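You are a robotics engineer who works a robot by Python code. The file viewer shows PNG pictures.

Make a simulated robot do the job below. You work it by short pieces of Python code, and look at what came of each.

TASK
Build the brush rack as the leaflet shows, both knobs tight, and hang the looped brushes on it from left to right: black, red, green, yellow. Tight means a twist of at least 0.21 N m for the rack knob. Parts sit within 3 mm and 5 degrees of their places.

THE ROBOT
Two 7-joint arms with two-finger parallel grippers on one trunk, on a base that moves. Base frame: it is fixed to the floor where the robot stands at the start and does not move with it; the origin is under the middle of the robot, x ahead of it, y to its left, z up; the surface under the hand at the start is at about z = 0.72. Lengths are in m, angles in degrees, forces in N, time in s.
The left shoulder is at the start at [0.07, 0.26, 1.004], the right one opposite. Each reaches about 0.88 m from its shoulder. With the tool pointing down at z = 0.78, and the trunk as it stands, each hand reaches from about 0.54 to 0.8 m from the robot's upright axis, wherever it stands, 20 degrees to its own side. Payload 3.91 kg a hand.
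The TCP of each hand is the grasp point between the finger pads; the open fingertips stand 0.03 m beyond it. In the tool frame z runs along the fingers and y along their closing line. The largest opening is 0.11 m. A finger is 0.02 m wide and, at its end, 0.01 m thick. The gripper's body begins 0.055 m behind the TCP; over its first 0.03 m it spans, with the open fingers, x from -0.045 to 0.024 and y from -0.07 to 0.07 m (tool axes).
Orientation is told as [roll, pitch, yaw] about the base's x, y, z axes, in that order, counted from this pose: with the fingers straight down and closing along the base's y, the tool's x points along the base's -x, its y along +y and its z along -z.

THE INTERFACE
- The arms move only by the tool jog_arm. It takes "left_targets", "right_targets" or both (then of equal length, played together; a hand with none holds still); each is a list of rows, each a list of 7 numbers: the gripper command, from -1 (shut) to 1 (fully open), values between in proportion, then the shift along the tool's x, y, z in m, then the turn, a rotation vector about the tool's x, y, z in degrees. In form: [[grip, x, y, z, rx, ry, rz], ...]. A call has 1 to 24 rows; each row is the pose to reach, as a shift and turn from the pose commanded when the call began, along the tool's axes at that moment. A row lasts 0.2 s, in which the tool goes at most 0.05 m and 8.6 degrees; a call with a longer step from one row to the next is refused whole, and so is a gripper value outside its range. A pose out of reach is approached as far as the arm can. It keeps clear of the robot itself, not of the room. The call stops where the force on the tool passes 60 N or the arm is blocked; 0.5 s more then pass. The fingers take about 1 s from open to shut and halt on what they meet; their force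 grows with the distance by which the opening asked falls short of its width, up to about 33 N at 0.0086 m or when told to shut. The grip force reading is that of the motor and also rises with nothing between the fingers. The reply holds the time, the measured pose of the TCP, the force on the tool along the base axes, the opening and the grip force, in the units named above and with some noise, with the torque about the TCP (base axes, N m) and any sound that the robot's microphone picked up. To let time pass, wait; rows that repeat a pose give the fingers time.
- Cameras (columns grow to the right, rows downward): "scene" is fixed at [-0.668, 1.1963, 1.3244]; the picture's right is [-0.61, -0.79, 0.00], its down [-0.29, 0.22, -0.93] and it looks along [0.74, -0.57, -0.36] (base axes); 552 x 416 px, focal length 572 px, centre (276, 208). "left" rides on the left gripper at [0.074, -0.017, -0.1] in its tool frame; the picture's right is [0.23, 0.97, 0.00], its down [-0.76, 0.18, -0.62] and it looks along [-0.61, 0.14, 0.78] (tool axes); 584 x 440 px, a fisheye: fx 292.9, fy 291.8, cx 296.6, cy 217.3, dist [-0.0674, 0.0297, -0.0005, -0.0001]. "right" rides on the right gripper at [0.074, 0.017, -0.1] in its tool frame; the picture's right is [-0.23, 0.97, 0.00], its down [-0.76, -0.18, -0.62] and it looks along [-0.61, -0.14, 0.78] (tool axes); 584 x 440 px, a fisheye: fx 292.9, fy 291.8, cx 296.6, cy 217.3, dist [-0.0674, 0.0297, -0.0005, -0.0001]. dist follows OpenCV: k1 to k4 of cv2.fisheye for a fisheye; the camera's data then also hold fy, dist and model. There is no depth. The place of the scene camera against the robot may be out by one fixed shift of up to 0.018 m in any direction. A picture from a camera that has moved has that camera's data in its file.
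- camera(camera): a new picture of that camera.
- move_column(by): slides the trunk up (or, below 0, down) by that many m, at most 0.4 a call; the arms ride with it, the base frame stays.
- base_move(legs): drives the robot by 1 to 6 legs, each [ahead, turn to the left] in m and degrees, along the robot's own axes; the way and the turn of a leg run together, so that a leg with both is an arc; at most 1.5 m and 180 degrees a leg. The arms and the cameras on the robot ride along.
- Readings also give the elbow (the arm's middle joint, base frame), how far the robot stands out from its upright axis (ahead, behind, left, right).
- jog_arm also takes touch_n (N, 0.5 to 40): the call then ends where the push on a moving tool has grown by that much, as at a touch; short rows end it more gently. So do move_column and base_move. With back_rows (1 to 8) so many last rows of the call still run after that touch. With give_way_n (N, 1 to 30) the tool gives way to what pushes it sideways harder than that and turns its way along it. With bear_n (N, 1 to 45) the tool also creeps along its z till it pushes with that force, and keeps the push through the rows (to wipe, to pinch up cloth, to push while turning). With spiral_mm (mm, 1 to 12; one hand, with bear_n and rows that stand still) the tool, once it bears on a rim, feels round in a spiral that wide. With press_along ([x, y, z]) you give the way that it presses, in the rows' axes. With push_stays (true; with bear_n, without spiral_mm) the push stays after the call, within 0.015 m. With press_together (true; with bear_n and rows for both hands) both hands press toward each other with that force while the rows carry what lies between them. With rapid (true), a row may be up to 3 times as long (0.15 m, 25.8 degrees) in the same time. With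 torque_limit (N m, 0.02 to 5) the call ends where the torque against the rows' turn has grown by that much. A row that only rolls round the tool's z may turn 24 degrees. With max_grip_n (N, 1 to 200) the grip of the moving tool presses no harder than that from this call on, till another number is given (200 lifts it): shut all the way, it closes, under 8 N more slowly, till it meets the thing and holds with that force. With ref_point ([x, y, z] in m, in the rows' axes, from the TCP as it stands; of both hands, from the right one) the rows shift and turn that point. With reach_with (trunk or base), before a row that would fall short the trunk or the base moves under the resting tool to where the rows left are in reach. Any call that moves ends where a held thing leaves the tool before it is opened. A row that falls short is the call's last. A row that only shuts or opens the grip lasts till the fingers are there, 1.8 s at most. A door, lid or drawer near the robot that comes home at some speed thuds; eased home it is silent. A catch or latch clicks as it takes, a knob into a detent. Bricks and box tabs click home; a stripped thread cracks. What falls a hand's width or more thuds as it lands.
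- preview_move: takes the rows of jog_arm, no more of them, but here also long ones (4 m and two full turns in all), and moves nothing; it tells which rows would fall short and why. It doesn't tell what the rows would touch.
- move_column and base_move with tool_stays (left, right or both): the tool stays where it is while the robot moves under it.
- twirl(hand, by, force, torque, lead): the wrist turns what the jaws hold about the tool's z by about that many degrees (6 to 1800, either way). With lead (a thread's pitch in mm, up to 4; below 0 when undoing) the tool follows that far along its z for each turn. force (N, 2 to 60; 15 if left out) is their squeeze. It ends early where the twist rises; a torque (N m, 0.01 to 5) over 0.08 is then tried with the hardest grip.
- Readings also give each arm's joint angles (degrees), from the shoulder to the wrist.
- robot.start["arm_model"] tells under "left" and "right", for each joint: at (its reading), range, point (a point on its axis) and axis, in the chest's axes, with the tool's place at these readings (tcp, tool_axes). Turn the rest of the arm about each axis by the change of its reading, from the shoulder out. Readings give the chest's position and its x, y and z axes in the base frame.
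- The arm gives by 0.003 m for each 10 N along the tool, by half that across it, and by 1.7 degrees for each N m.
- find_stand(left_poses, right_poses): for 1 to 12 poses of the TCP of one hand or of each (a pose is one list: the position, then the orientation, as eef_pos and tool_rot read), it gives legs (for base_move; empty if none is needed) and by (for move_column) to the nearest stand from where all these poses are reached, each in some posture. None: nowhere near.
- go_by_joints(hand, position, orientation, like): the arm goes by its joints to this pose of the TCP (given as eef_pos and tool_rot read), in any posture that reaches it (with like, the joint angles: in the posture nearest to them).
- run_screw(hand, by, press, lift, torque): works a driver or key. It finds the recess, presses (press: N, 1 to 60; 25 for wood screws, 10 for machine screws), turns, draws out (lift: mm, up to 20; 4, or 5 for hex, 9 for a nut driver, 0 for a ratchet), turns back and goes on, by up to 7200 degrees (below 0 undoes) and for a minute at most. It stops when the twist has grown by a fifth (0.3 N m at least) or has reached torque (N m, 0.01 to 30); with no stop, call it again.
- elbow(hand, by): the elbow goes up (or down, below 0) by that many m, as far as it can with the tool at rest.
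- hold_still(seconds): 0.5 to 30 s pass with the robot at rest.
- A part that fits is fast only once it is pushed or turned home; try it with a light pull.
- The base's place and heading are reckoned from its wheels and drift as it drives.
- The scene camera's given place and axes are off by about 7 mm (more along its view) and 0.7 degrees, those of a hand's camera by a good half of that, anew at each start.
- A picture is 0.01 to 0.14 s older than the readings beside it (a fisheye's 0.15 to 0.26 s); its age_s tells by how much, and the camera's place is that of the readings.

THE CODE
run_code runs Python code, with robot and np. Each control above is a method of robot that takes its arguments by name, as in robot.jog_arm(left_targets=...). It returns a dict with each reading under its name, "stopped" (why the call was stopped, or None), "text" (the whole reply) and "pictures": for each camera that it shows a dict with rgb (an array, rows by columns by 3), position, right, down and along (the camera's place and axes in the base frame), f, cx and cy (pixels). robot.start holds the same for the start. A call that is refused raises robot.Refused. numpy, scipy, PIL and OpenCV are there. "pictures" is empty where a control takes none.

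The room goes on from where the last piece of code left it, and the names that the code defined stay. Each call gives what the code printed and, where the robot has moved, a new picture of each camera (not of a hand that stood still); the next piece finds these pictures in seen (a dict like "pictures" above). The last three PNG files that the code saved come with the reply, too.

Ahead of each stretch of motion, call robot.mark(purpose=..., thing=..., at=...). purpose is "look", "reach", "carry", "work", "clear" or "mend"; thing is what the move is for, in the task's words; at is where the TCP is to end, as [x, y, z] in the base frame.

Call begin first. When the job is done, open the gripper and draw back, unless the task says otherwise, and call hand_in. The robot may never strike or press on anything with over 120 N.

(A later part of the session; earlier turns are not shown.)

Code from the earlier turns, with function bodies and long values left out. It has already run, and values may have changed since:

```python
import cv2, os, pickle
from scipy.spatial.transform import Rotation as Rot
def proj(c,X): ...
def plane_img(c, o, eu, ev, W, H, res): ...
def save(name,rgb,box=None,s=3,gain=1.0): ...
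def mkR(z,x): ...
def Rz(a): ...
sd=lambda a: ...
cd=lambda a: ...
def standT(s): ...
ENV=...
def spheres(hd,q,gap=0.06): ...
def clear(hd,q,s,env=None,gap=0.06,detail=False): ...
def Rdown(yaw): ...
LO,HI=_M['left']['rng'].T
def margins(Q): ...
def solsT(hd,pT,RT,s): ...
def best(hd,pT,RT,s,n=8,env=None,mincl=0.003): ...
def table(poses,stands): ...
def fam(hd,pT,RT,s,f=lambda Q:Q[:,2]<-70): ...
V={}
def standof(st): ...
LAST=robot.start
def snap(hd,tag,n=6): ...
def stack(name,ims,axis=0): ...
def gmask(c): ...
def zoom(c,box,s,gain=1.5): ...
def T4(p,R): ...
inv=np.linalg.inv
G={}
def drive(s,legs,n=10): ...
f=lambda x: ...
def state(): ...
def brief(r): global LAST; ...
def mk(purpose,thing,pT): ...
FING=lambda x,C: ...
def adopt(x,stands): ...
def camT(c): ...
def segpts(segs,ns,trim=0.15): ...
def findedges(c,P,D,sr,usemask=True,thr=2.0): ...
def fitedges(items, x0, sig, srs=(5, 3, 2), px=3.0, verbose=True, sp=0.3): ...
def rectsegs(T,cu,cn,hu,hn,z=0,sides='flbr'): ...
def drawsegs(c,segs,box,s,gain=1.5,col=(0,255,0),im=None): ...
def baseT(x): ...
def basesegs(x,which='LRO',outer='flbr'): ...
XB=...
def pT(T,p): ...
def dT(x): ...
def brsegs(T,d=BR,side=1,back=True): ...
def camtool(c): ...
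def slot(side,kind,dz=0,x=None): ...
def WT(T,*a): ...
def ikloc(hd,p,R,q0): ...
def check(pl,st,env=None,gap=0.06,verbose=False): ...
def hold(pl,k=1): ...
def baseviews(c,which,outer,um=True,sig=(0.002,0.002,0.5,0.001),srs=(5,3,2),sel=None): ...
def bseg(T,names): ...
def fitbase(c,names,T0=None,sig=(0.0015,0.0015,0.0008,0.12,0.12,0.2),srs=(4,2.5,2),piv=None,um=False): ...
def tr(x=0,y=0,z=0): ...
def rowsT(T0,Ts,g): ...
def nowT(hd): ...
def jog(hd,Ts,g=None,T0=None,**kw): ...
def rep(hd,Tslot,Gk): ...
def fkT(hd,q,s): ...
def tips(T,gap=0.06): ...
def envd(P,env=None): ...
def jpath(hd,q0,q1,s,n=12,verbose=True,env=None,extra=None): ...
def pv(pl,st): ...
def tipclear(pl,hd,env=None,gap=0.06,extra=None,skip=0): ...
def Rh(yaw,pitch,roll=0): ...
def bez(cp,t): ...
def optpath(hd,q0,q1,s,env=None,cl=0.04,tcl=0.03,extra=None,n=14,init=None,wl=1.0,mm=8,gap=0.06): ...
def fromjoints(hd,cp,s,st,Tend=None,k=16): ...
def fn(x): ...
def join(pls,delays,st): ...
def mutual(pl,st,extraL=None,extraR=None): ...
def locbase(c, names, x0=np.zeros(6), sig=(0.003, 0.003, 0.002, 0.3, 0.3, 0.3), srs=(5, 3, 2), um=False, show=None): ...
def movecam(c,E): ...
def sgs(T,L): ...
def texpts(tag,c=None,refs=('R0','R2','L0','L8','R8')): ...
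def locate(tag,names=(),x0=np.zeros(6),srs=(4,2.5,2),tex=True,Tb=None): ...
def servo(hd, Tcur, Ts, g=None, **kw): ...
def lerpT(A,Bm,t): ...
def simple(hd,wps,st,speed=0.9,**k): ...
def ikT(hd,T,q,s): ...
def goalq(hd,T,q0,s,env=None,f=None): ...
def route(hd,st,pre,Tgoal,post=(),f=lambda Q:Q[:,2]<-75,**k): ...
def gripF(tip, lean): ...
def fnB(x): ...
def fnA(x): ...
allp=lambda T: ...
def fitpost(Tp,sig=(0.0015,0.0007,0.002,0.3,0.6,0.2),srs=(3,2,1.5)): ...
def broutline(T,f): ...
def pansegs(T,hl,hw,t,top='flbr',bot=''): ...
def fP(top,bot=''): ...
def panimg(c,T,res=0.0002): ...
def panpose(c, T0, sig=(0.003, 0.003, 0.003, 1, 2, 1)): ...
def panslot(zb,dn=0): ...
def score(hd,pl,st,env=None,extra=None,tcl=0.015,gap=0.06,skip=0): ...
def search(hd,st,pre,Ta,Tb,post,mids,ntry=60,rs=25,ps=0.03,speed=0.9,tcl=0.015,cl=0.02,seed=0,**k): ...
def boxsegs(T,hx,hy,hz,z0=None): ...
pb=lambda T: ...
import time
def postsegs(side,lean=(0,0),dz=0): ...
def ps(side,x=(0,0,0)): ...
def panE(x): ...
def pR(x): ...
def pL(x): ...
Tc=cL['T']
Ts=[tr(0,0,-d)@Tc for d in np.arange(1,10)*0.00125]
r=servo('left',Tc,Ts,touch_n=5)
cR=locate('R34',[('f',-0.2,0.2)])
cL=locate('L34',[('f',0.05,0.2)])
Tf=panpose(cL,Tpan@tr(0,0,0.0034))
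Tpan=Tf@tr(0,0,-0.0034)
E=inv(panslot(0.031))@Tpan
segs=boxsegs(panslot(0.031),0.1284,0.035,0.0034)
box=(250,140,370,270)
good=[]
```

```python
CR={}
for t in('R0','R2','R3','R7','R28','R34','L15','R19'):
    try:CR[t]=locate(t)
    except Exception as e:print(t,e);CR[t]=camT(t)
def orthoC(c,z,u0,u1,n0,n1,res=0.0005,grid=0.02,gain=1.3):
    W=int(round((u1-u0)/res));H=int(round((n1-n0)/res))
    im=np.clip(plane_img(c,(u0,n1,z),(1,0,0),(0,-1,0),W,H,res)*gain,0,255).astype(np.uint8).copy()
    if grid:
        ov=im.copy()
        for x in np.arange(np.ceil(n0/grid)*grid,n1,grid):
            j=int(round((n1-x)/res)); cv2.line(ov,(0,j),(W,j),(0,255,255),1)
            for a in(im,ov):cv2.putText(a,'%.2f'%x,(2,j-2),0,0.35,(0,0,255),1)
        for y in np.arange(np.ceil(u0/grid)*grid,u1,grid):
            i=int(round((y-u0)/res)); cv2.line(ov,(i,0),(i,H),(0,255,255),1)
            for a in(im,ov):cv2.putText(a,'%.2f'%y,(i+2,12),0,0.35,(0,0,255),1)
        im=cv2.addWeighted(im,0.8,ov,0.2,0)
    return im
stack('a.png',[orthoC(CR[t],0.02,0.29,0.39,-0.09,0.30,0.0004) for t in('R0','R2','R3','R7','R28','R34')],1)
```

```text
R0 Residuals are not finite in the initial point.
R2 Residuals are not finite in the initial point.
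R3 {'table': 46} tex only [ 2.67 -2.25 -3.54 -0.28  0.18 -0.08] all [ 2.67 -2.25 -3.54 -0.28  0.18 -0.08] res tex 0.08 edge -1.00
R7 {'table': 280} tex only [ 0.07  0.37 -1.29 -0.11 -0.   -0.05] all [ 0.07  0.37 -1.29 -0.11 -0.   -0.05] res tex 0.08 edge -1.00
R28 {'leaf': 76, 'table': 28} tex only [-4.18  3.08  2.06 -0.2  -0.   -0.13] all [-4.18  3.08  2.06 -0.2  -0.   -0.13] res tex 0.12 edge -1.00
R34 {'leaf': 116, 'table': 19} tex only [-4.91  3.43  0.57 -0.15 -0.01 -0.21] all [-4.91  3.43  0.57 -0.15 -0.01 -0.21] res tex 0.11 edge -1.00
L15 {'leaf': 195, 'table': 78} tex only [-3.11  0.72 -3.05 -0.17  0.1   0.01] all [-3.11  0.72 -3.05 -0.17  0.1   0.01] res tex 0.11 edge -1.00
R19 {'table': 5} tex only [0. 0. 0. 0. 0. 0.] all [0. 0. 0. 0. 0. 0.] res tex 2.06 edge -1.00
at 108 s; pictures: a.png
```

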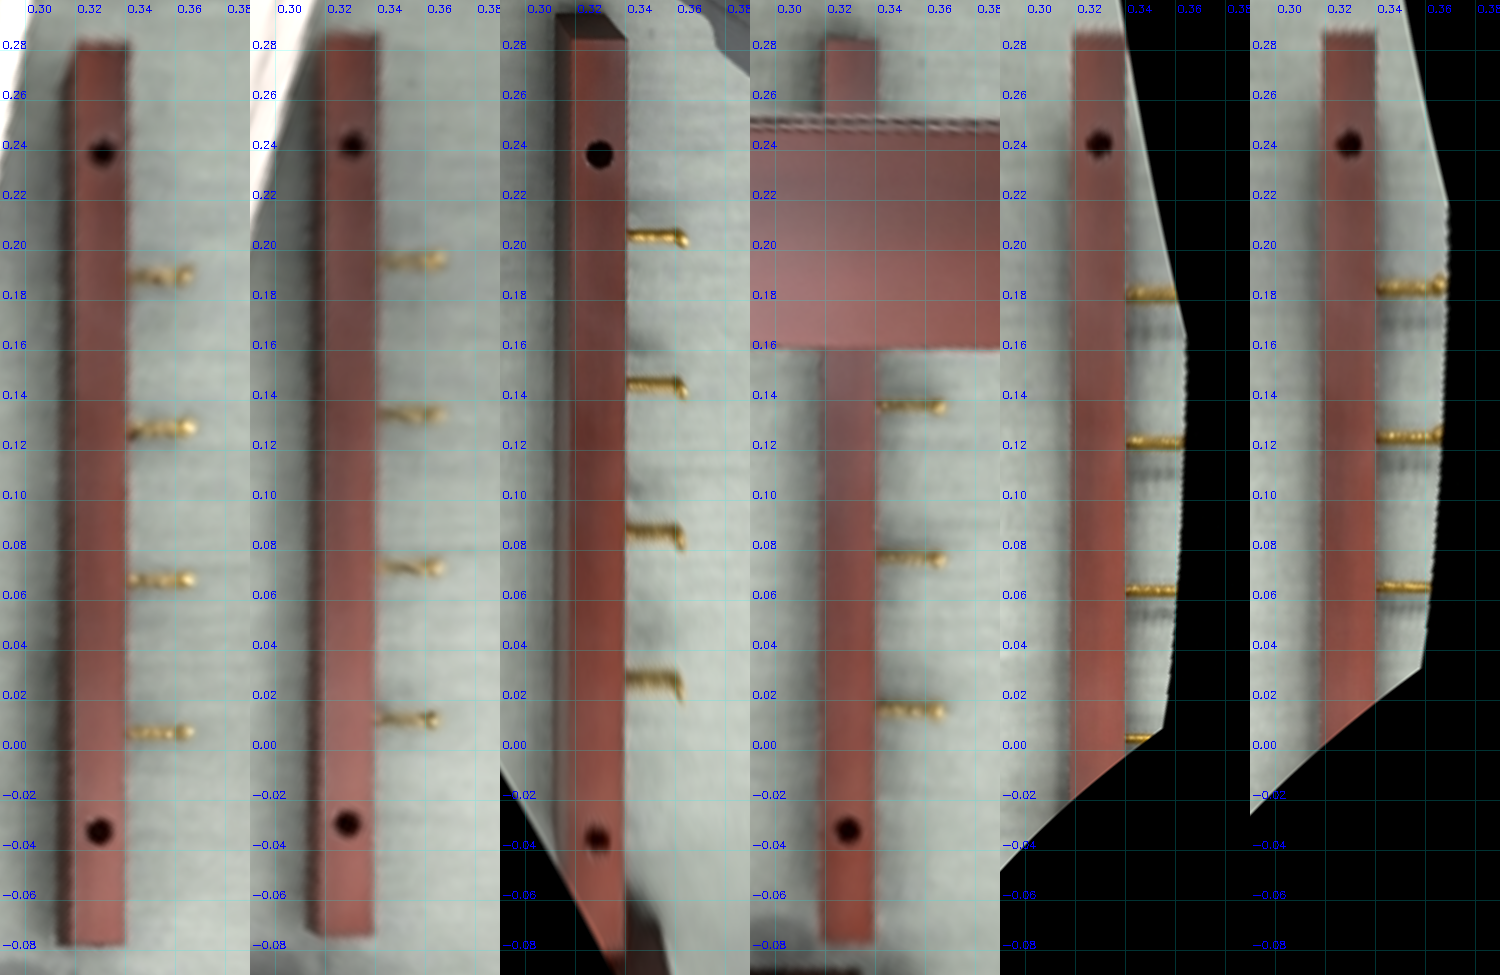

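```python
# rail frame: x along the rail (as mounted: +u), y to the back, z up, origin at the middle of its underside
def railT(x):return T4([x[0],x[1],0],Rz(90+x[2]))
def rsegs(x,which):
    T=railT(x);Lh,w,h=x[3:6];D=dict(tb=((-Lh,w,h),(Lh,w,h)),tf=((-Lh,-w,h),(Lh,-w,h)),bb=((-Lh,w,0),(Lh,w,0)),eR=((Lh,-w,h),(Lh,w,h)),eL=((-Lh,-w,h),(-Lh,w,h)),eRb=((Lh,-w,0),(Lh,w,0)),eLb=((-Lh,-w,0),(-Lh,w,0)),
      tfn=((-Lh,-w,h),(0.04,-w,h)),bbn=((-Lh,w,0),(0.04,w,0)),tff=((-0.08,-w,h),(Lh,-w,h)),tbf=((-0.08,w,h),(Lh,w,h)),bbf=((-0.08,w,0),(Lh,w,0)))
    return sgs(T,[D[k] for k in which])
it=[(CR['R3'],lambda x:rsegs(x,['tff','tbf','bbf','eR','eRb']),False),(CR['R7'],lambda x:rsegs(x,['tfn','bbn','eL','eR']),False),(CR['R28'],lambda x:rsegs(x,['tff','tbf','eR']),False),(CR['R34'],lambda x:rsegs(x,['tff','tbf','eR']),False)]
XR=fitedges(it,[0.329,0.104,-0.3,0.181,0.011,0.021],[0.003,0.003,1,0.003,0.002,0.002],srs=(3,2,2))
ims=[]
for t in('R3','R7','R28','R34'):
    im=orthoC(CR[t],XR[5],0.30,0.38,-0.09,0.30,0.0004);ims.append(im)
    g=plane_img(CR[t],(0.30,0.30,XR[5]),(1,0,0),(0,-1,0),400,1950,0.0002)[...,0]
    for n0 in(-0.031,0.240):
        i0,j0=int((0.329-0.30)/0.0002),int((0.30-n0)/0.0002);w=g[j0-45:j0+45,i0-45:i0+45];m=w<0.5*(w.min()+np.median(w));jj,ii=np.nonzero(m)
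        p=np.array([0.30+(i0-45+ii.mean())*0.0002,0.30-(j0-45+jj.mean())*0.0002,XR[5]]);print(t,n0,pT(inv(railT(XR)),p).round(4),'dia %.4f'%(2*np.sqrt(m.sum()/np.pi)*0.0002))
c=CR['R3'];p=proj(c,[(0.35,0.195,0.011),(0.35,0.135,0.011)]).round().astype(int);print(p)
save('a.png',c['rgb'],(p[:,0].min()-45,p[:,1].min()-45,p[:,0].max()+45,p[:,1].max()+45),7,1.5)
c=camT('R5');p=proj(c,[(0.35,0.195,0.011),(0.35,0.135,0.011)]).round().astype(int);print(p)
save('b.png',c['rgb'],(p[:,0].min()-45,p[:,1].min()-45,p[:,0].max()+45,p[:,1].max()+45),7,1.5)
```

```text
x [0.329  0.1045 0.0021 0.1807 0.0111 0.021 ] 
+- [0.0001 0.0002 0.0564 0.0002 0.0001 0.0001] [(83, 0.45), (50, 0.31), (46, 0.19), (47, 0.26)]
R3 -0.031 [-0.1377  0.0008  0.021 ] dia 0.0083
R3 0.24 [ 0.1346 -0.0003  0.021 ] dia 0.0106
R7 -0.031 [-0.1358  0.0002  0.021 ] dia 0.0089
R7 0.24 [0.1428 0.0001 0.021 ] dia 0.0051
code105:15: RuntimeWarning: Mean of empty slice.
  p=np.array([0.30+(i0-45+ii.mean())*0.0002,0.30-(j0-45+jj.mean())*0.0002,XR[5]]);print(t,n0,pT(inv(railT(XR)),p).round(4),'dia %.4f'%(2*np.sqrt(m.sum()/np.pi)*0.0002))
R28 -0.031 [nan nan nan] dia 0.0000
R28 0.24 [ 0.136  -0.0008  0.021 ] dia 0.0092
R34 -0.031 [nan nan nan] dia 0.0000
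R34 0.24 [ 0.1362 -0.0009  0.021 ] dia 0.0092
[[121 203]
 [ 83 214]]
[[ 93 254]
 [ 57 261]]
at 108 s; pictures: a.png, b.png
```

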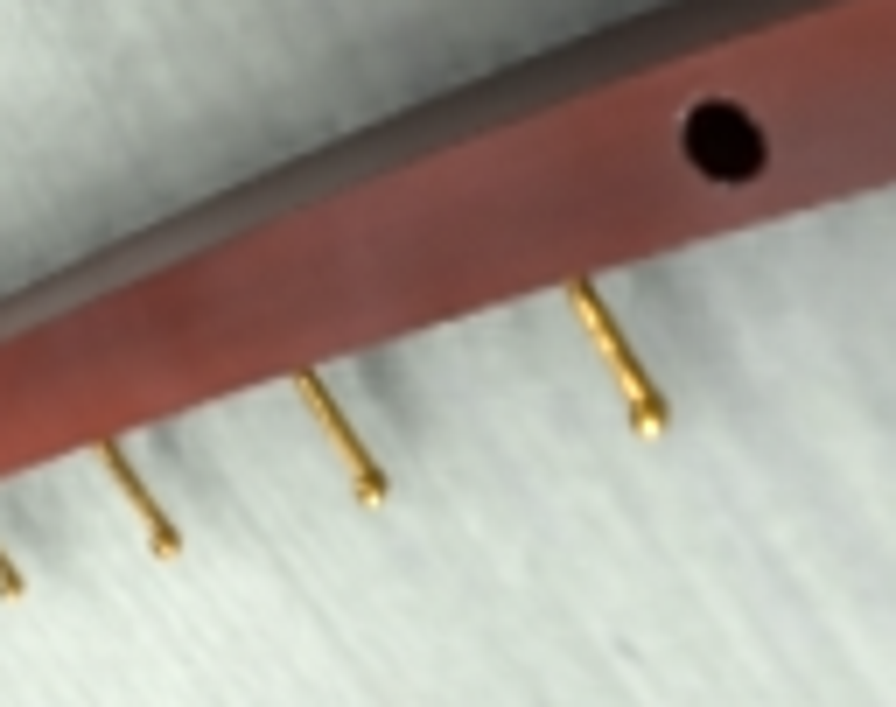

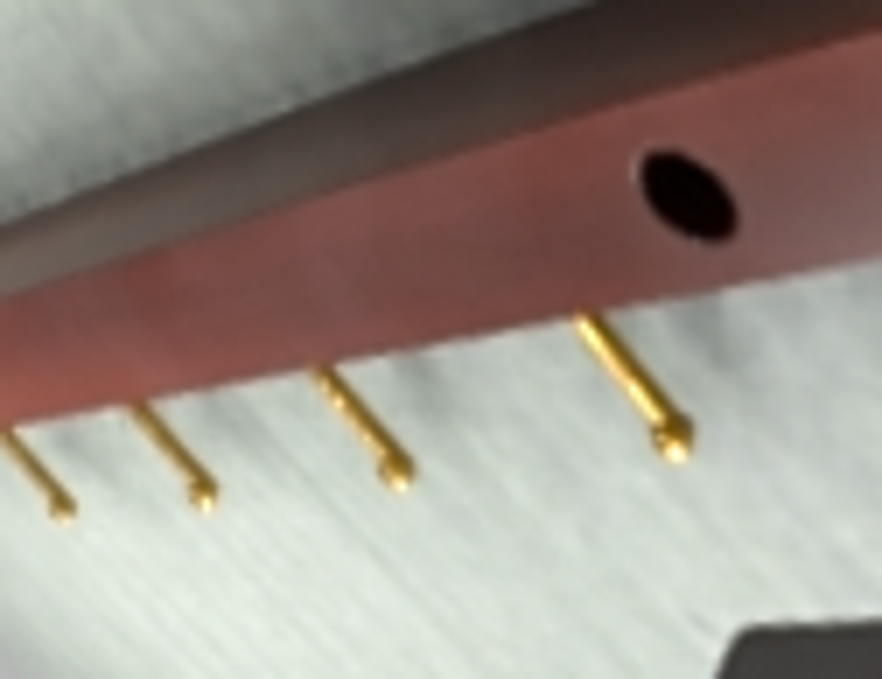

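```python
Rr=Rdown(180)   # camera towards +N
print(Rr.round(2))
poses=[('railpickR','right',(0.329,0.1045,0.033),Rdown(180)),('railpk2 R','right',(0.329,0.1045,0.033),Rdown(0)),('railset R','right',(-0.003,0.0015,0.375),Rdown(90)),('railst2 R','right',(-0.003,0.0015,0.375),Rdown(-90)),
('k1   L','left',(-0.296,-0.098,0.045),Rdown(-90)),('k2   L','left',(-0.111,-0.088,0.045),Rdown(-90)),('k2   R','right',(-0.111,-0.088,0.045),Rdown(90)),
('pL   L','left',(-0.139,0.003,0.38),Rdown(-90)),('pR   L','left',(0.1325,0.0,0.38),Rdown(-90)),('pR   R','right',(0.1325,0.0,0.38),Rdown(90)),('pL   R','right',(-0.139,0.003,0.38),Rdown(90))]
t0=time.time()
table(poses,[(0,n,0,z) for n in(-0.615,-0.55,-0.5) for z in(1.16,1.22,1.28,1.34)]);print(time.time()-t0)
```

```text
[[ 0.  1.  0.]
 [ 1. -0.  0.]
 [ 0.  0. -1.]]
                             railp|railp|rails|rails|k1   |k2   |k2   |pL   |pR   |pR   |pL   
                             ickR |k2 R |et R |t2 R |L    |L    |R    |L    |L    |R    |R    
(0, -0.615, 0, 1.16)          11  | 18  |  5  |  5  | 25  | 25  |  -  | 14  |  -  | 15  |  -  
(0, -0.615, 0, 1.22)           -  |  -  |  8  |  8  | 27  | 26  |  -  | 18  |  -  | 17  |  -  
(0, -0.615, 0, 1.28)           -  |  -  | 10  | 10  | 30  | 27  |  -  | 19  |  -  | 19  |  -  
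(0, -0.615, 0, 1.34)           -  |  -  | 10  | 10  | 34  | 28  |  -  | 20  |  -  | 21  |  -  
(0, -0.55, 0, 1.16)           23  | 23  | 15  | 15  | 24  | 25  |  5  | 20  |  -  | 21  |  -  
(0, -0.55, 0, 1.22)           32  | 32  | 17  | 17  | 27  | 25  |  4  | 21  |  -  | 21  |  -  
(0, -0.55, 0, 1.28)           24  | 29  | 17  | 17  | 29  | 26  |  3  | 22  |  -  | 21  |  -  
(0, -0.55, 0, 1.34)            -  |  -  | 17  | 17  | 34  | 30  |  2  | 22  |  -  | 23  |  -  
(0, -0.5, 0, 1.16)            25  | 25  | 19  | 19  | 23  | 23  |  5  | 22  |  -  | 24  |  -  
(0, -0.5, 0, 1.22)            28  | 28  | 20  | 20  | 25  | 23  |  5  | 23  |  -  | 22  |  -  
(0, -0.5, 0, 1.28)            32  | 33  | 20  | 20  | 28  | 25  |  5  | 24  |  -  | 25  |  -  
(0, -0.5, 0, 1.34)            25  | 32  | 20  | 20  | 34  | 22  |  5  | 23  |  0  | 23  |  -  
1.2686200141906738
at 108 s; pictures: none, as the robot has not moved
```

```python
s0=standof(state())
S_=[]
for d,a in((0.07,8),(0.07,14),(0.07,20),(0.11,8),(0.11,14),(0.11,20),(0.15,14),(0.15,20)):
    e=drive(s0,[(d,a)])[-1]
    for z in(1.2,1.27):S_.append((round(float(e[0]),3),round(float(e[1]),3),round(float(e[2])),z))
table(poses,S_)
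print([l for l in LAST['text'].split('\n') if l.startswith(('stands out','trunk','robot x'))])
```

```text
railp|railp|rails|rails|k1   |k2   |k2   |pL   |pR   |pR   |pL   
                             ickR |k2 R |et R |t2 R |L    |L    |R    |L    |L    |R    |R    
(-0.006, -0.546, 7, 1.2)      27  | 27  | 23  | 23  | 24  | 24  | 13  | 22  |  -  | 18  |  4  
(-0.006, -0.546, 7, 1.27)     32  | 35  | 23  | 23  | 28  | 25  | 13  | 23  |  -  | 19  |  6  
(-0.009, -0.546, 13, 1.2)     28  | 28  | 23  | 23  | 26  | 19  | 20  | 16  |  -  | 18  | 15  
(-0.009, -0.546, 13, 1.27)    32  | 32  | 22  | 22  | 28  | 18  | 19  | 17  |  -  | 20  | 16  
(-0.013, -0.547, 19, 1.2)     28  | 28  | 21  | 21  | 25  | 12  | 25  |  5  |  -  | 15  | 22  
(-0.013, -0.547, 19, 1.27)    34  | 34  | 22  | 22  | 27  | 11  | 26  |  7  |  -  | 18  | 24  
(-0.008, -0.506, 7, 1.2)      27  | 27  | 26  | 26  | 24  | 24  | 13  | 25  |  -  | 20  |  9  
(-0.008, -0.506, 7, 1.27)     31  | 31  | 24  | 24  | 27  | 24  | 13  | 25  |  -  | 21  | 10  
(-0.014, -0.507, 13, 1.2)     28  | 28  | 24  | 24  | 24  | 19  | 19  | 20  |  -  | 18  | 18  
(-0.014, -0.507, 13, 1.27)    33  | 33  | 24  | 24  | 28  | 19  | 19  | 20  |  -  | 13  | 18  
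(-0.02, -0.508, 19, 1.2)      29  | 29  | 21  | 21  | 25  | 13  | 24  | 11  |  -  |  6  | 24  
(-0.02, -0.508, 19, 1.27)     34  | 34  | 23  | 23  | 27  | 13  | 24  | 12  |  -  | 17  | 25  
(-0.018, -0.467, 13, 1.2)     28  | 28  | 24  | 24  | 22  | 19  | 17  | 23  |  -  | 12  | 19  
(-0.018, -0.467, 13, 1.27)    33  | 33  | 25  | 25  | 27  | 20  | 19  | 22  |  -  |  4  | 19  
(-0.026, -0.468, 19, 1.2)     29  | 29  | 18  | 18  | 24  | 14  | 24  | 15  |  -  |  -  | 25  
(-0.026, -0.468, 19, 1.27)    36  | 36  | 20  | 20  | 25  | 14  | 24  | 15  |  -  |  8  | 27  
['trunk travel left (down, up): [-0.668, 0.272]', 'robot x, y, heading: [-0.3262, 0.0915, 12.3]', 'stands out: [0.629, 0.284, 0.323, 0.597]']
at 108 s; pictures: none, as the robot has not moved
```

```python
ENV['rail']=((0.329,0.1045,0.0105),(0.011,0.181,0.0105),None)
ENV2=dict(ENV);ENV2['rail']=((-0.003,0.0015,0.305),(0.181,0.011,0.0105),None)
for legs in([(0.09,13)],):
  e=drive(s0,legs)[-1]
  for z in(1.158,1.24):
    s=(*e[:3],z);print(np.round(s,3))
    for nm,hd,p,R in poses:
        if nm in('k2   L','pR   L','pL   R'):continue
        print('  ',nm,fam(hd,p,R,s,lambda Q:Q[:,2]<-20))
```

```text
[-0.011 -0.526 12.385  1.158]
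   railpickR m 24 [  88.   48. -119.   75.  -60.    6.  -48.] cl 0.024 leaf/13
   railpk2 R m 24 [  88.   48. -119.   75.  -60.    6.  132.] cl 0.008 leaf/23
   railset R m 23 [ 135.   11. -123.   98.  -61.   40.   97.] cl 0.134 postL/15
   railst2 R m 23 [ 135.   11. -123.   98.  -61.   40.  -83.] cl 0.132 postR/15
   k1   L m 24 [  93.   22. -123.  104.  -58.   -5.   67.] cl 0.051 knob1/28
   k2   R m 19 [  88.   -4. -115.   92.  -65.   -2.  107.] cl 0.021 postL/12
   pL   L m 17 [ 131.   -6. -122.   77.  -63.   47.   70.] cl 0.090 postL/27
   pR   R m 15 [ 142.   28. -132.  111.  -62.   38.   87.] cl 0.090 postR/27
[-0.011 -0.526 12.385  1.24 ]
   railpickR m 30 [  76.   43. -115.   64.  -54.    5.  -53.] cl 0.024 leaf/13
   railpk2 R m 30 [  76.   43. -115.   64.  -54.    5.  127.] cl 0.008 leaf/23
   railset R m 24 [ 125.   13. -122.  103.  -60.   28.  100.] cl 0.134 postL/15
   railst2 R m 24 [ 125.   13. -122.  103.  -60.   28.  -80.] cl 0.132 postR/15
   k1   L m 26 [  79.   22. -119.   93.  -58.  -11.   58.] cl 0.051 knob1/28
   k2   R m 19 [  76.   -4. -115.   80.  -65.  -10.   97.] cl 0.018 postL/7
   pL   L m 19 [ 121.   -4. -119.   82.  -63.   35.   73.] cl 0.090 postL/27
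   pR   R m 18 [ 131.   31. -129.  115.  -62.   25.   91.] cl 0.090 postR/27
at 108 s; pictures: none, as the robot has not moved
```

```python
def sees(pts,need=None):
    out=[]
    for t in V:
        c=camT(t);pts=np.array(pts);uv=proj(c,pts);d=pts-c['position']
        m=gmask(V[t]);ok=[bool(0<=u<584 and 0<=v<440 and m[int(v),int(u)]>0 and dd@c['along']>0) for (u,v),dd in zip(uv,d)]
        if sum(ok)>=(need or len(pts)):out.append((float(np.linalg.norm(d.mean(0)).round(2)),t,c['position'].round(2).tolist()))
    return sorted(out)
print(sees([(-0.5,0.19,0.03),(-0.5,0.34,0.03),(-0.3,0.27,0.03)])[:10])
print(sees([(-0.296,-0.098,0.02)])[:8]);print(sees([(-0.111,-0.088,0.02)])[:8])
```

```text
[(0.44, 'L0', [-0.2, 0.12, 0.37]), (0.51, 'L2', [-0.25, 0.15, 0.49]), (0.51, 'R22', [-0.12, -0.07, 0.26]), (0.52, 'R21', [-0.12, -0.07, 0.28]), (0.53, 'L1', [-0.2, 0.12, 0.49]), (0.53, 'R20', [-0.12, -0.07, 0.3]), (0.72, 'R12', [0.12, -0.07, 0.34]), (0.72, 'R13', [0.12, -0.07, 0.34]), (0.72, 'R14', [0.12, -0.07, 0.34]), (0.72, 'R9', [0.12, -0.07, 0.34])]
[(0.12, 'L19', [-0.3, -0.07, 0.13]), (0.17, 'L18', [-0.3, -0.07, 0.18]), (0.26, 'L20', [-0.36, -0.12, 0.28]), (0.26, 'L21', [-0.36, -0.12, 0.28]), (0.26, 'L22', [-0.36, -0.12, 0.28]), (0.41, 'R24', [0.1, -0.12, 0.14]), (0.46, 'R23', [0.14, -0.14, 0.14]), (0.47, 'L8', [-0.41, -0.11, 0.48])]
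[(0.24, 'R24', [0.1, -0.12, 0.14]), (0.27, 'L23', [-0.12, -0.1, 0.29]), (0.27, 'L24', [-0.12, -0.1, 0.29]), (0.28, 'R23', [0.14, -0.14, 0.14]), (0.32, 'L15', [0.12, -0.08, 0.24]), (0.36, 'L20', [-0.36, -0.12, 0.28]), (0.36, 'L21', [-0.36, -0.12, 0.28]), (0.36, 'L22', [-0.36, -0.12, 0.28])]
at 108 s; pictures: none, as the robot has not moved
```

```python
def loc(t,names=()):
    try:return locate(t,names)
    except Exception as e:print(t,'not located');return camT(t)
for t in('L0','L2','R21','R20','L19','L18','L23','R24','R23','L20'):CR[t]=loc(t)
stack('a.png',[orthoC(CR[t],0.028,-0.58,-0.24,0.15,0.38,0.0005) for t in('L0','L2','R20')],0)
ims=[]
for t,p in(('L19',(-0.296,-0.098,0.016)),('L18',(-0.296,-0.098,0.016)),('L20',(-0.296,-0.098,0.016)),('R24',(-0.111,-0.088,0.016)),('L23',(-0.111,-0.088,0.016))):
    c=CR[t];uv=proj(c,p).round().astype(int);h=int(0.03/np.linalg.norm(c['position']-p)*293);ims.append(cv2.resize(np.clip(cv2.getRectSubPix(c['rgb'].astype(np.float32),(2*h,2*h),tuple(map(float,uv)))*1.8,0,255).astype(np.uint8),(360,360),interpolation=cv2.INTER_CUBIC))
stack('b.png',ims,1)
```

```text
L0 not located
L2 {'leaf': 367, 'table': 204} tex only [-0.6  -0.75  0.7   0.19  0.12 -0.06] all [-0.6  -0.75  0.7   0.19  0.12 -0.06] res tex 0.08 edge -1.00
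R21 {'leaf': 225, 'table': 67} tex only [-2.21  0.19 -1.72 -0.1   0.07 -0.06] all [-2.21  0.19 -1.72 -0.1   0.07 -0.06] res tex 0.11 edge -1.00
R20 {'leaf': 235, 'table': 70} tex only [-1.92 -0.14 -2.11 -0.1   0.14  0.09] all [-1.92 -0.14 -2.11 -0.1   0.14  0.09] res tex 0.10 edge -1.00
L19 {'table': 1} tex only [0. 0. 0. 0. 0. 0.] all [0. 0. 0. 0. 0. 0.] res tex 0.65 edge -1.00
L18 {'table': 4} tex only [0. 0. 0. 0. 0. 0.] all [0. 0. 0. 0. 0. 0.] res tex 1.08 edge -1.00
L23 {'leaf': 54, 'table': 17} tex only [ 1.28 -2.49  1.07  0.2   0.11  0.02] all [ 1.28 -2.49  1.07  0.2   0.11  0.02] res tex 0.15 edge -1.00
R24 {'table': 14} tex only [0. 0. 0. 0. 0. 0.] all [0. 0. 0. 0. 0. 0.] res tex 0.57 edge -1.00
R23 {'table': 12} tex only [0. 0. 0. 0. 0. 0.] all [0. 0. 0. 0. 0. 0.] res tex 0.69 edge -1.00
L20 {'leaf': 27, 'table': 11} tex only [ 1.05 -0.79  0.23 -0.01 -0.05  0.02] all [ 1.05 -0.79  0.23 -0.01 -0.05  0.02] res tex 0.06 edge -1.00
at 108 s; pictures: a.png, b.png
```

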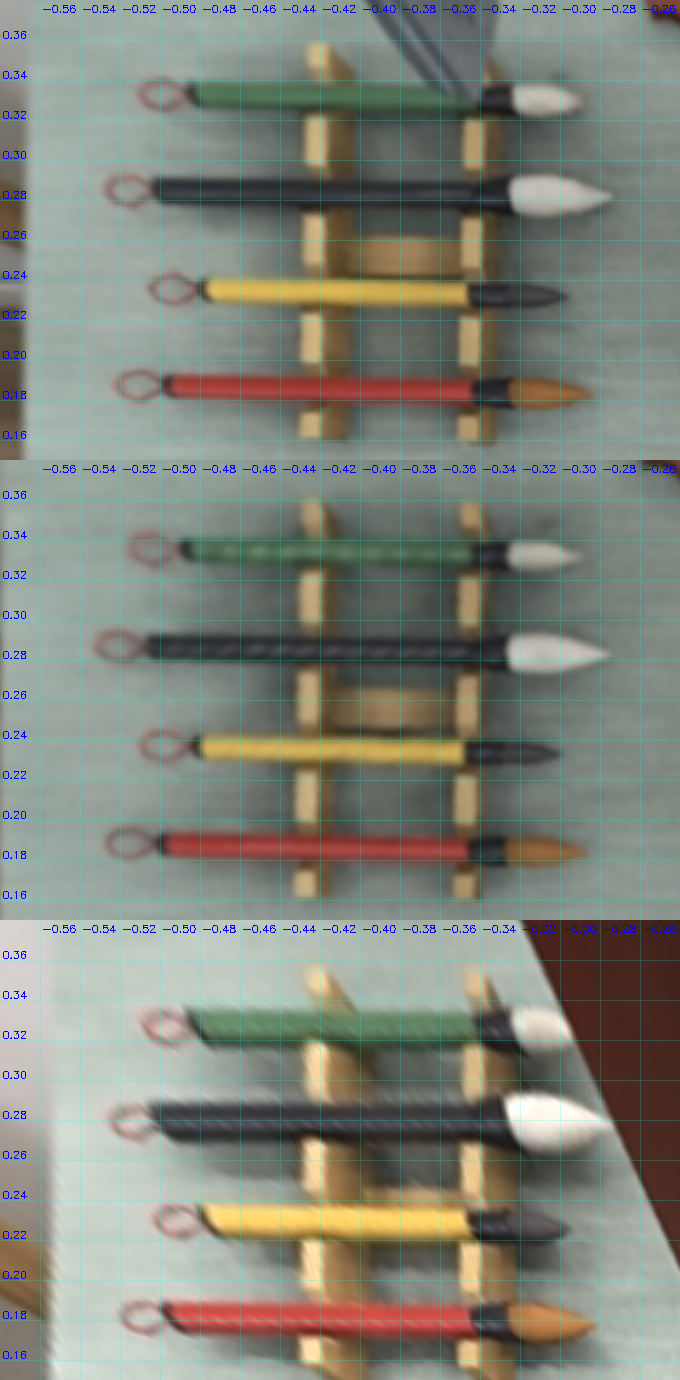

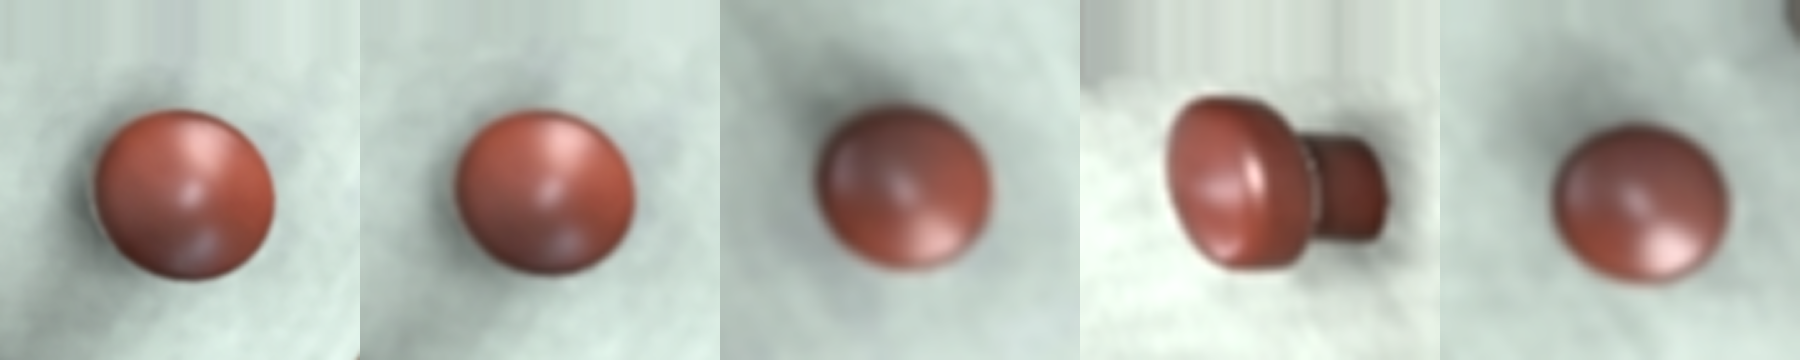

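```python
BRU=dict(black=(-0.505,0.285),red=(-0.497,0.186),green=(-0.486,0.334),yellow=(-0.481,0.236));PEGU=dict(black=-0.093,red=-0.033,green=0.027,yellow=0.087)
def Rbp(l,cam=1):return mkR((0,sd(l),-cd(l)),(-cam,0,0))
def Rbh(l,cam=1):return mkR((sd(l),cd(l),0),(0,0,cam))
def bposes(hd,l,cam=1):
    o=[]
    for k in('red','green'):o.append(('p'+k[:4].ljust(4),hd,np.r_[BRU[k],0.022]-0.018*Rbp(l)[:,2],Rbp(l,cam)))
    for k in('black','yellow'):o.append(('h'+k[:4].ljust(4),hd,np.r_[PEGU[k],-0.028,0.265]-0.018*Rbh(l)[:,2],Rbh(l,cam)))
    return o
ENV3={k:v for k,v in ENV2.items() if k not in('knob1','knob2','brushes')}
def sc(ps,s,env):
    o=[]
    for nm,hd,p,R in ps:
        b=best(hd,p,R,s,env=env,n=4)
        if b is None or b[1][0]<0:return None
        o.append(b[0])
    return o
res=[];t0=time.time()
for l in(0,15,30):
  for u in(-0.35,-0.25,-0.12,0):
    for n in(-0.48,-0.42,-0.36):
      for h in(-15,0,15,30):
        for z in(1.16,1.3):
            o=sc(bposes('left',l),(u,n,h,z),ENV3)
            if o:res.append((min(o),l,u,n,h,z,np.round(o).tolist()))
print(time.time()-t0)
for r_ in sorted(res,reverse=True)[:40]:print(round(r_[0]),r_[1:])
```

```text
4.592758893966675
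14 (30, -0.12, -0.36, -15, 1.3, [49.0, 61.0, 14.0, 14.0])
12 (30, -0.12, -0.36, 0, 1.3, [58.0, 44.0, 13.0, 12.0])
8 (30, -0.12, -0.42, -15, 1.3, [59.0, 45.0, 8.0, 13.0])
8 (15, 0, -0.36, -15, 1.3, [55.0, 38.0, 8.0, 19.0])
7 (15, -0.12, -0.42, -15, 1.3, [47.0, 27.0, 18.0, 7.0])
5 (15, -0.12, -0.36, -15, 1.3, [50.0, 46.0, 19.0, 5.0])
4 (30, -0.25, -0.48, -15, 1.16, [38.0, 46.0, 15.0, 4.0])
3 (30, -0.25, -0.48, -15, 1.3, [57.0, 19.0, 12.0, 3.0])
3 (15, -0.12, -0.36, 0, 1.3, [43.0, 28.0, 20.0, 3.0])
1 (30, -0.12, -0.42, 0, 1.16, [43.0, 43.0, 2.0, 1.0])
1 (30, 0, -0.36, -15, 1.3, [60.0, 50.0, 1.0, 18.0])
at 108 s; pictures: none, as the robot has not moved
```

```python
def Rbp(l,b=0):
    # grip on a lying brush: l = lean about the brush's axis, b = lean along it (hand towards the loop)
    z=np.array((0,sd(l),-cd(l)));x=np.array((-1.,0,0));return mkR(z*cd(b)-x*sd(b),x)
def Rbh(l,b=0):
    z=np.array((sd(l),cd(l),0));x=np.array((0,0,1.));return mkR(z*cd(b)-x*sd(b),x)
def m1(hd,p,R,s,env=ENV3):
    Q=solsT(hd,p,R,s)
    if not len(Q):return -1,None
    Q=Q[Q[:,2]<-20]
    if not len(Q):return -1,None
    m=margins(Q);o=np.argsort(-m)
    for i in o[np.unique(np.linspace(0,len(o)-1,4).astype(int))]:
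        if clear(hd,Q[i],s,env,0.03)[0]>0.004:return m[i],Q[i]
    return -1,None
def brushscore(hd,s,k,LB):
    b_=(-1,None)
    for l,b in LB:
        a=m1(hd,np.r_[BRU[k],0.022]-0.018*Rbp(l,b)[:,2],Rbp(l,b),s)[0]
        if a<=b_[0]:continue
        a=min(a,m1(hd,np.r_[PEGU[k],-0.028,0.265]-0.018*Rbh(l,b)[:,2],Rbh(l,b),s)[0])
        if a>b_[0]:b_=(a,(l,b))
    return b_
LB=[(l,b) for l in(0,15,28) for b in(0,20,40)]
res=[];t0=time.time()
for u in(-0.3,-0.2,-0.1,0):
    for n in(-0.5,-0.44,-0.38):
      for h in(-20,-5,10):
        for z in(1.16,1.26,1.36):
            o=[]
            for k in('green','yellow','black'):
                o.append(brushscore('left',(u,n,h,z),k,LB))
                if o[-1][0]<5:break
            else:res.append((min(a[0] for a in o),u,n,h,z,[(round(a[0]),a[1]) for a in o]))
print(time.time()-t0)
for r_ in sorted(res,reverse=True)[:30]:print(round(r_[0]),r_[1:])
```

```text
8.583451747894287
14 (-0.1, -0.38, -20, 1.36, [(19, (28, 20)), (14, (28, 20)), (14, (15, 20))])
14 (-0.1, -0.44, -5, 1.26, [(15, (28, 0)), (14, (28, 20)), (17, (15, 0))])
13 (-0.2, -0.5, -20, 1.26, [(13, (28, 0)), (18, (28, 20)), (19, (15, 0))])
13 (-0.1, -0.38, -5, 1.26, [(20, (28, 0)), (14, (28, 0)), (13, (15, 0))])
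11 (-0.2, -0.38, -20, 1.36, [(11, (28, 20)), (14, (28, 40)), (22, (28, 20))])
10 (-0.1, -0.44, -20, 1.26, [(20, (28, 0)), (18, (28, 0)), (10, (15, 0))])
10 (-0.2, -0.44, -20, 1.26, [(14, (28, 0)), (10, (28, 40)), (17, (28, 0))])
8 (-0.3, -0.5, -20, 1.16, [(15, (28, 20)), (8, (28, 20)), (12, (28, 0))])
8 (-0.1, -0.38, -20, 1.26, [(18, (28, 0)), (16, (28, 0)), (8, (15, 0))])
8 (-0.2, -0.44, -20, 1.36, [(8, (28, 0)), (19, (28, 40)), (19, (28, 20))])
8 (-0.3, -0.5, -20, 1.26, [(16, (28, 20)), (8, (28, 20)), (14, (28, 0))])
7 (-0.2, -0.5, -20, 1.16, [(10, (28, 0)), (12, (28, 20)), (7, (28, 0))])
at 108 s; pictures: none, as the robot has not moved
```

```python
ENV2['pegs']=((-0.003,-0.0235,0.305),(0.094,0.014,0.004),None)
s=(-0.02,-0.52,14,1.2)
for yaw in(0,45,90,135,180):
    Q=solsT('right',(-0.111,-0.088,0.043),Rdown(yaw),s);Q=Q[Q[:,2]<-20]
    if not len(Q):print(yaw,'none');continue
    m=margins(Q);i=m.argmax();d=clear('right',Q[i],s,ENV2,0.045,True);print(yaw,Q[i].round(0),round(m[i]),[(k,round(float(v[0]),3),v[1]) for k,v in sorted(d.items(),key=lambda a:a[1][0])[:5]])
t,Rs=standT(s);Sx=spheres('right',Q[i],0.045);print(np.c_[np.arange(len(Sx)),t+Sx[:,:3]@Rs.T,Sx[:,3]].round(3)[:16])
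save('a.png',V['R31']['rgb'],(330,120,584,330),5,1.5)
```

```text
0 [  90.   -6. -129.   93.  -51.   -2. -158.] 14 [('pegs', -0.0, 7), ('rail', 0.026, 7), ('postL', 0.028, 7), ('brL', 0.04, 23), ('panel', 0.04, 11)]
45 [  83.   -1. -118.   91.  -63.   -7.  151.] 21 [('pegs', -0.006, 7), ('panel', 0.016, 11), ('rail', 0.017, 6), ('postL', 0.021, 7), ('postR', 0.041, 3)]
90 [  83.   -1. -118.   91.  -63.   -7.  106.] 21 [('pegs', -0.006, 7), ('rail', 0.017, 6), ('postL', 0.02, 12), ('brL', 0.027, 11), ('panel', 0.027, 13)]
135 [  83.   -1. -118.   91.  -63.   -7.   61.] 21 [('pegs', -0.006, 7), ('rail', 0.017, 6), ('panel', 0.021, 10), ('postL', 0.021, 7), ('brL', 0.033, 13)]
180 [  83.   -1. -118.   91.  -63.   -7.   16.] 21 [('pegs', -0.006, 7), ('panel', -0.005, 10), ('postL', 0.012, 10), ('rail', 0.017, 6), ('postR', 0.041, 3)]
[[ 0.     0.172 -0.266  0.459  0.055]
 [ 1.     0.14  -0.177  0.444  0.055]
 [ 2.     0.115 -0.107  0.432  0.055]
 [ 3.     0.09  -0.036  0.42   0.06 ]
 [ 4.     0.029 -0.049  0.387  0.045]
 [ 5.    -0.022 -0.059  0.359  0.045]
 [ 6.    -0.073 -0.07   0.332  0.045]
 [ 7.    -0.113 -0.078  0.31   0.05 ]
 [ 8.    -0.11  -0.088  0.233  0.046]
 [ 9.    -0.11  -0.088  0.173  0.037]
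 [10.    -0.093 -0.006  0.151  0.023]
 [11.    -0.16  -0.125  0.106  0.009]
 [12.    -0.16  -0.125  0.138  0.009]
 [13.    -0.16  -0.072  0.106  0.009]
 [14.    -0.16  -0.072  0.138  0.009]
 [15.    -0.127 -0.125  0.106  0.009]]
at 108 s; pictures: a.png
```

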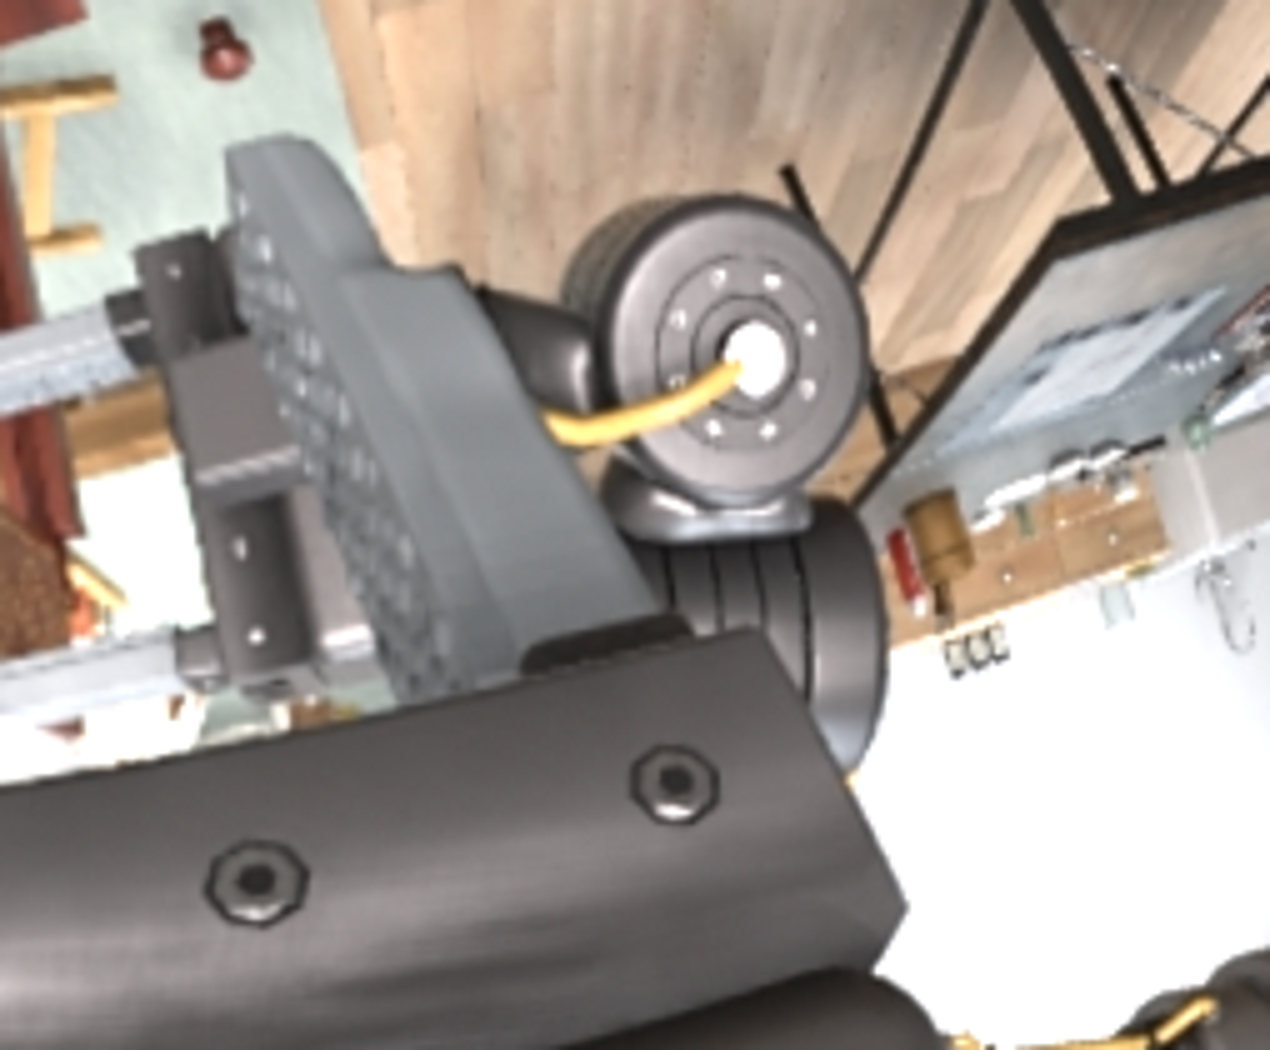

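```python
ENV3['pegs']=ENV2['pegs']
LB=[(l,b) for l in(0,10,20,30) for b in(0,15,30)]
res=[];t0=time.time()
for u in(-0.15,-0.1,-0.05,0,0.05):
    for n in(-0.5,-0.45,-0.4):
      for h in(-40,-30,-20):
        pr=m1('left',(0.1325,0,0.38),Rdown(-90),(u,n,h,1.26))[0]
        if pr<6:continue
        for z in(1.2,1.26,1.32,1.38):
            o=[]
            for k in('green','black','yellow'):
                o.append(brushscore('left',(u,n,h,z),k,LB))
                if o[-1][0]<5:break
            else:res.append((min([a[0] for a in o]+[pr]),u,n,h,z,round(pr),[(round(a[0]),a[1]) for a in o]))
print(time.time()-t0)
for r_ in sorted(res,reverse=True)[:30]:print(round(r_[0]),r_[1:])
for s in((-0.1,-0.44,-20,1.26),(-0.05,-0.45,-30,1.26),(-0.1,-0.44,-5,1.26)):
  print(s)
  for k in BRU:
    a,(l,b)=brushscore('left',s,k,LB)
    print('  ',k,l,b,m1('left',np.r_[BRU[k],0.022]-0.018*Rbp(l,b)[:,2],Rbp(l,b),s)[1].round(0),m1('left',np.r_[PEGU[k],-0.028,0.265]-0.018*Rbh(l,b)[:,2],Rbh(l,b),s)[1].round(0))
print(LO,HI)
```

```text
23.84620213508606
15 (-0.15, -0.45, -30, 1.32, 16, [(16, (30, 15)), (15, (10, 15)), (15, (30, 15))])
14 (-0.1, -0.4, -30, 1.32, 21, [(16, (20, 0)), (14, (0, 0)), (16, (30, 15))])
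14 (-0.15, -0.4, -40, 1.32, 26, [(16, (30, 15)), (14, (10, 0)), (15, (30, 0))])
14 (-0.15, -0.45, -40, 1.32, 23, [(17, (30, 15)), (14, (10, 0)), (16, (30, 15))])
13 (-0.15, -0.4, -30, 1.32, 15, [(17, (30, 15)), (16, (10, 0)), (13, (30, 0))])
13 (-0.15, -0.4, -40, 1.38, 26, [(15, (30, 15)), (13, (10, 15)), (14, (30, 15))])
12 (-0.15, -0.5, -40, 1.32, 22, [(14, (20, 0)), (12, (10, 0)), (19, (30, 15))])
12 (-0.15, -0.5, -30, 1.32, 16, [(12, (30, 0)), (13, (20, 15)), (16, (30, 30))])
12 (-0.05, -0.4, -20, 1.32, 18, [(16, (20, 0)), (12, (10, 0)), (20, (30, 15))])
12 (-0.05, -0.4, -30, 1.32, 27, [(16, (20, 0)), (12, (0, 0)), (16, (20, 0))])
12 (-0.1, -0.45, -30, 1.32, 23, [(16, (30, 15)), (12, (10, 0)), (17, (30, 15))])
12 (-0.1, -0.45, -40, 1.32, 24, [(14, (20, 0)), (12, (0, 0)), (18, (30, 15))])
12 (-0.15, -0.4, -30, 1.38, 15, [(16, (30, 15)), (14, (10, 15)), (12, (30, 15))])
12 (-0.15, -0.5, -40, 1.26, 22, [(17, (30, 0)), (12, (0, 0)), (18, (30, 0))])
12 (-0.1, -0.45, -20, 1.32, 12, [(14, (30, 0)), (13, (10, 0)), (18, (30, 15))])
11 (-0.1, -0.4, -20, 1.38, 11, [(12, (30, 0)), (14, (20, 15)), (14, (30, 15))])
11 (-0.1, -0.4, -20, 1.32, 11, [(20, (30, 15)), (16, (0, 0)), (16, (30, 15))])
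11 (-0.1, -0.4, -20, 1.26, 11, [(18, (30, 0)), (15, (0, 0)), (18, (30, 0))])
11 (-0.1, -0.4, -30, 1.38, 21, [(16, (30, 15)), (11, (10, 15)), (15, (30, 15))])
11 (-0.1, -0.4, -40, 1.32, 27, [(16, (20, 0)), (11, (10, 0)), (16, (30, 0))])
10 (-0.15, -0.45, -30, 1.38, 16, [(10, (30, 0)), (13, (20, 15)), (14, (30, 30))])
10 (-0.1, -0.4, -40, 1.38, 27, [(14, (30, 15)), (10, (10, 15)), (15, (30, 15))])
9 (-0.15, -0.45, -30, 1.26, 16, [(20, (30, 0)), (9, (20, 0)), (17, (30, 0))])
9 (-0.15, -0.45, -40, 1.38, 23, [(9, (30, 0)), (10, (20, 15)), (13, (30, 15))])
9 (-0.15, -0.4, -30, 1.26, 15, [(20, (30, 0)), (9, (0, 0)), (14, (30, 0))])
9 (-0.1, -0.5, -30, 1.26, 24, [(17, (20, 0)), (9, (10, 0)), (17, (30, 0))])
9 (-0.15, -0.5, -30, 1.26, 16, [(18, (20, 0)), (9, (30, 0)), (15, (30, 0))])
9 (-0.15, -0.45, -40, 1.26, 23, [(15, (30, 0)), (9, (10, 0)), (19, (30, 0))])
8 (-0.1, -0.45, -20, 1.26, 12, [(19, (20, 0)), (8, (20, 0)), (17, (30, 0))])
8 (-0.05, -0.45, -30, 1.32, 26, [(8, (30, 0)), (8, (10, 0)), (16, (30, 15))])
(-0.1, -0.44, -20, 1.26)
   black 0 0 [  65.   34. -138.   13.  -39.   47.   32.] [-18.  -6. -56. 128.  67.   6. 144.]
   red 10 0 [  65.   66. -106.   78.  -41.   -7.   32.] [-12.  -4. -62. 124.  67.   0. 146.]
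   green 30 0 [ 57.  55. -93.  53. -26.  -7.  19.] [-17.  -5. -47. 125.  35. -13. 152.]
   yellow 30 0 [ 43.  67. -82.  81. -23. -24.  20.] [ -3.  -5. -63. 115.  55. -13. 154.]
(-0.05, -0.45, -30, 1.26)
   black 0 0 [  59.   51. -134.   18.  -30.   48.   34.] [-35.  -9. -34. 138.  48.   7. 148.]
   red 10 0 [ 48.  81. -97.  76. -32.   0.  28.] [-23.   1. -50. 136.  62.   2. 147.]
   green 10 0 [  59.   50. -132.   17.  -21.   41.   40.] [-22. -10. -46. 128.  55.   4. 144.]
   yellow 30 0 [  2.  78. -47.  79. -15. -15.  18.] [ -6.   6. -61. 129.  64. -12. 152.]
(-0.1, -0.44, -5, 1.26)
   black 20 0 [  70.   30. -116.   34.  -35.   10.   23.] [-13.   5. -55. 129.  42. -16. 156.]
   red 20 0 [ 64.  49. -99.  72. -39. -16.  24.] [-13.  -4. -57. 122.  41. -13. 152.]
   green 30 0 [  67.   23. -124.   23.  -21.   13.   32.] [-11.  -7. -54. 117.  29. -17. 156.]
   yellow 30 30 [  59.   45. -101.   47.  -14.   29.   14.] [ 60.  -3. -99. 116.  -1. -97. -92.]
[ -66.  -23. -147.    2.  -84. -115. -172.] [170. 147. 147. 144.  84. 115. 172.]
at 108 s; pictures: none, as the robot has not moved
```

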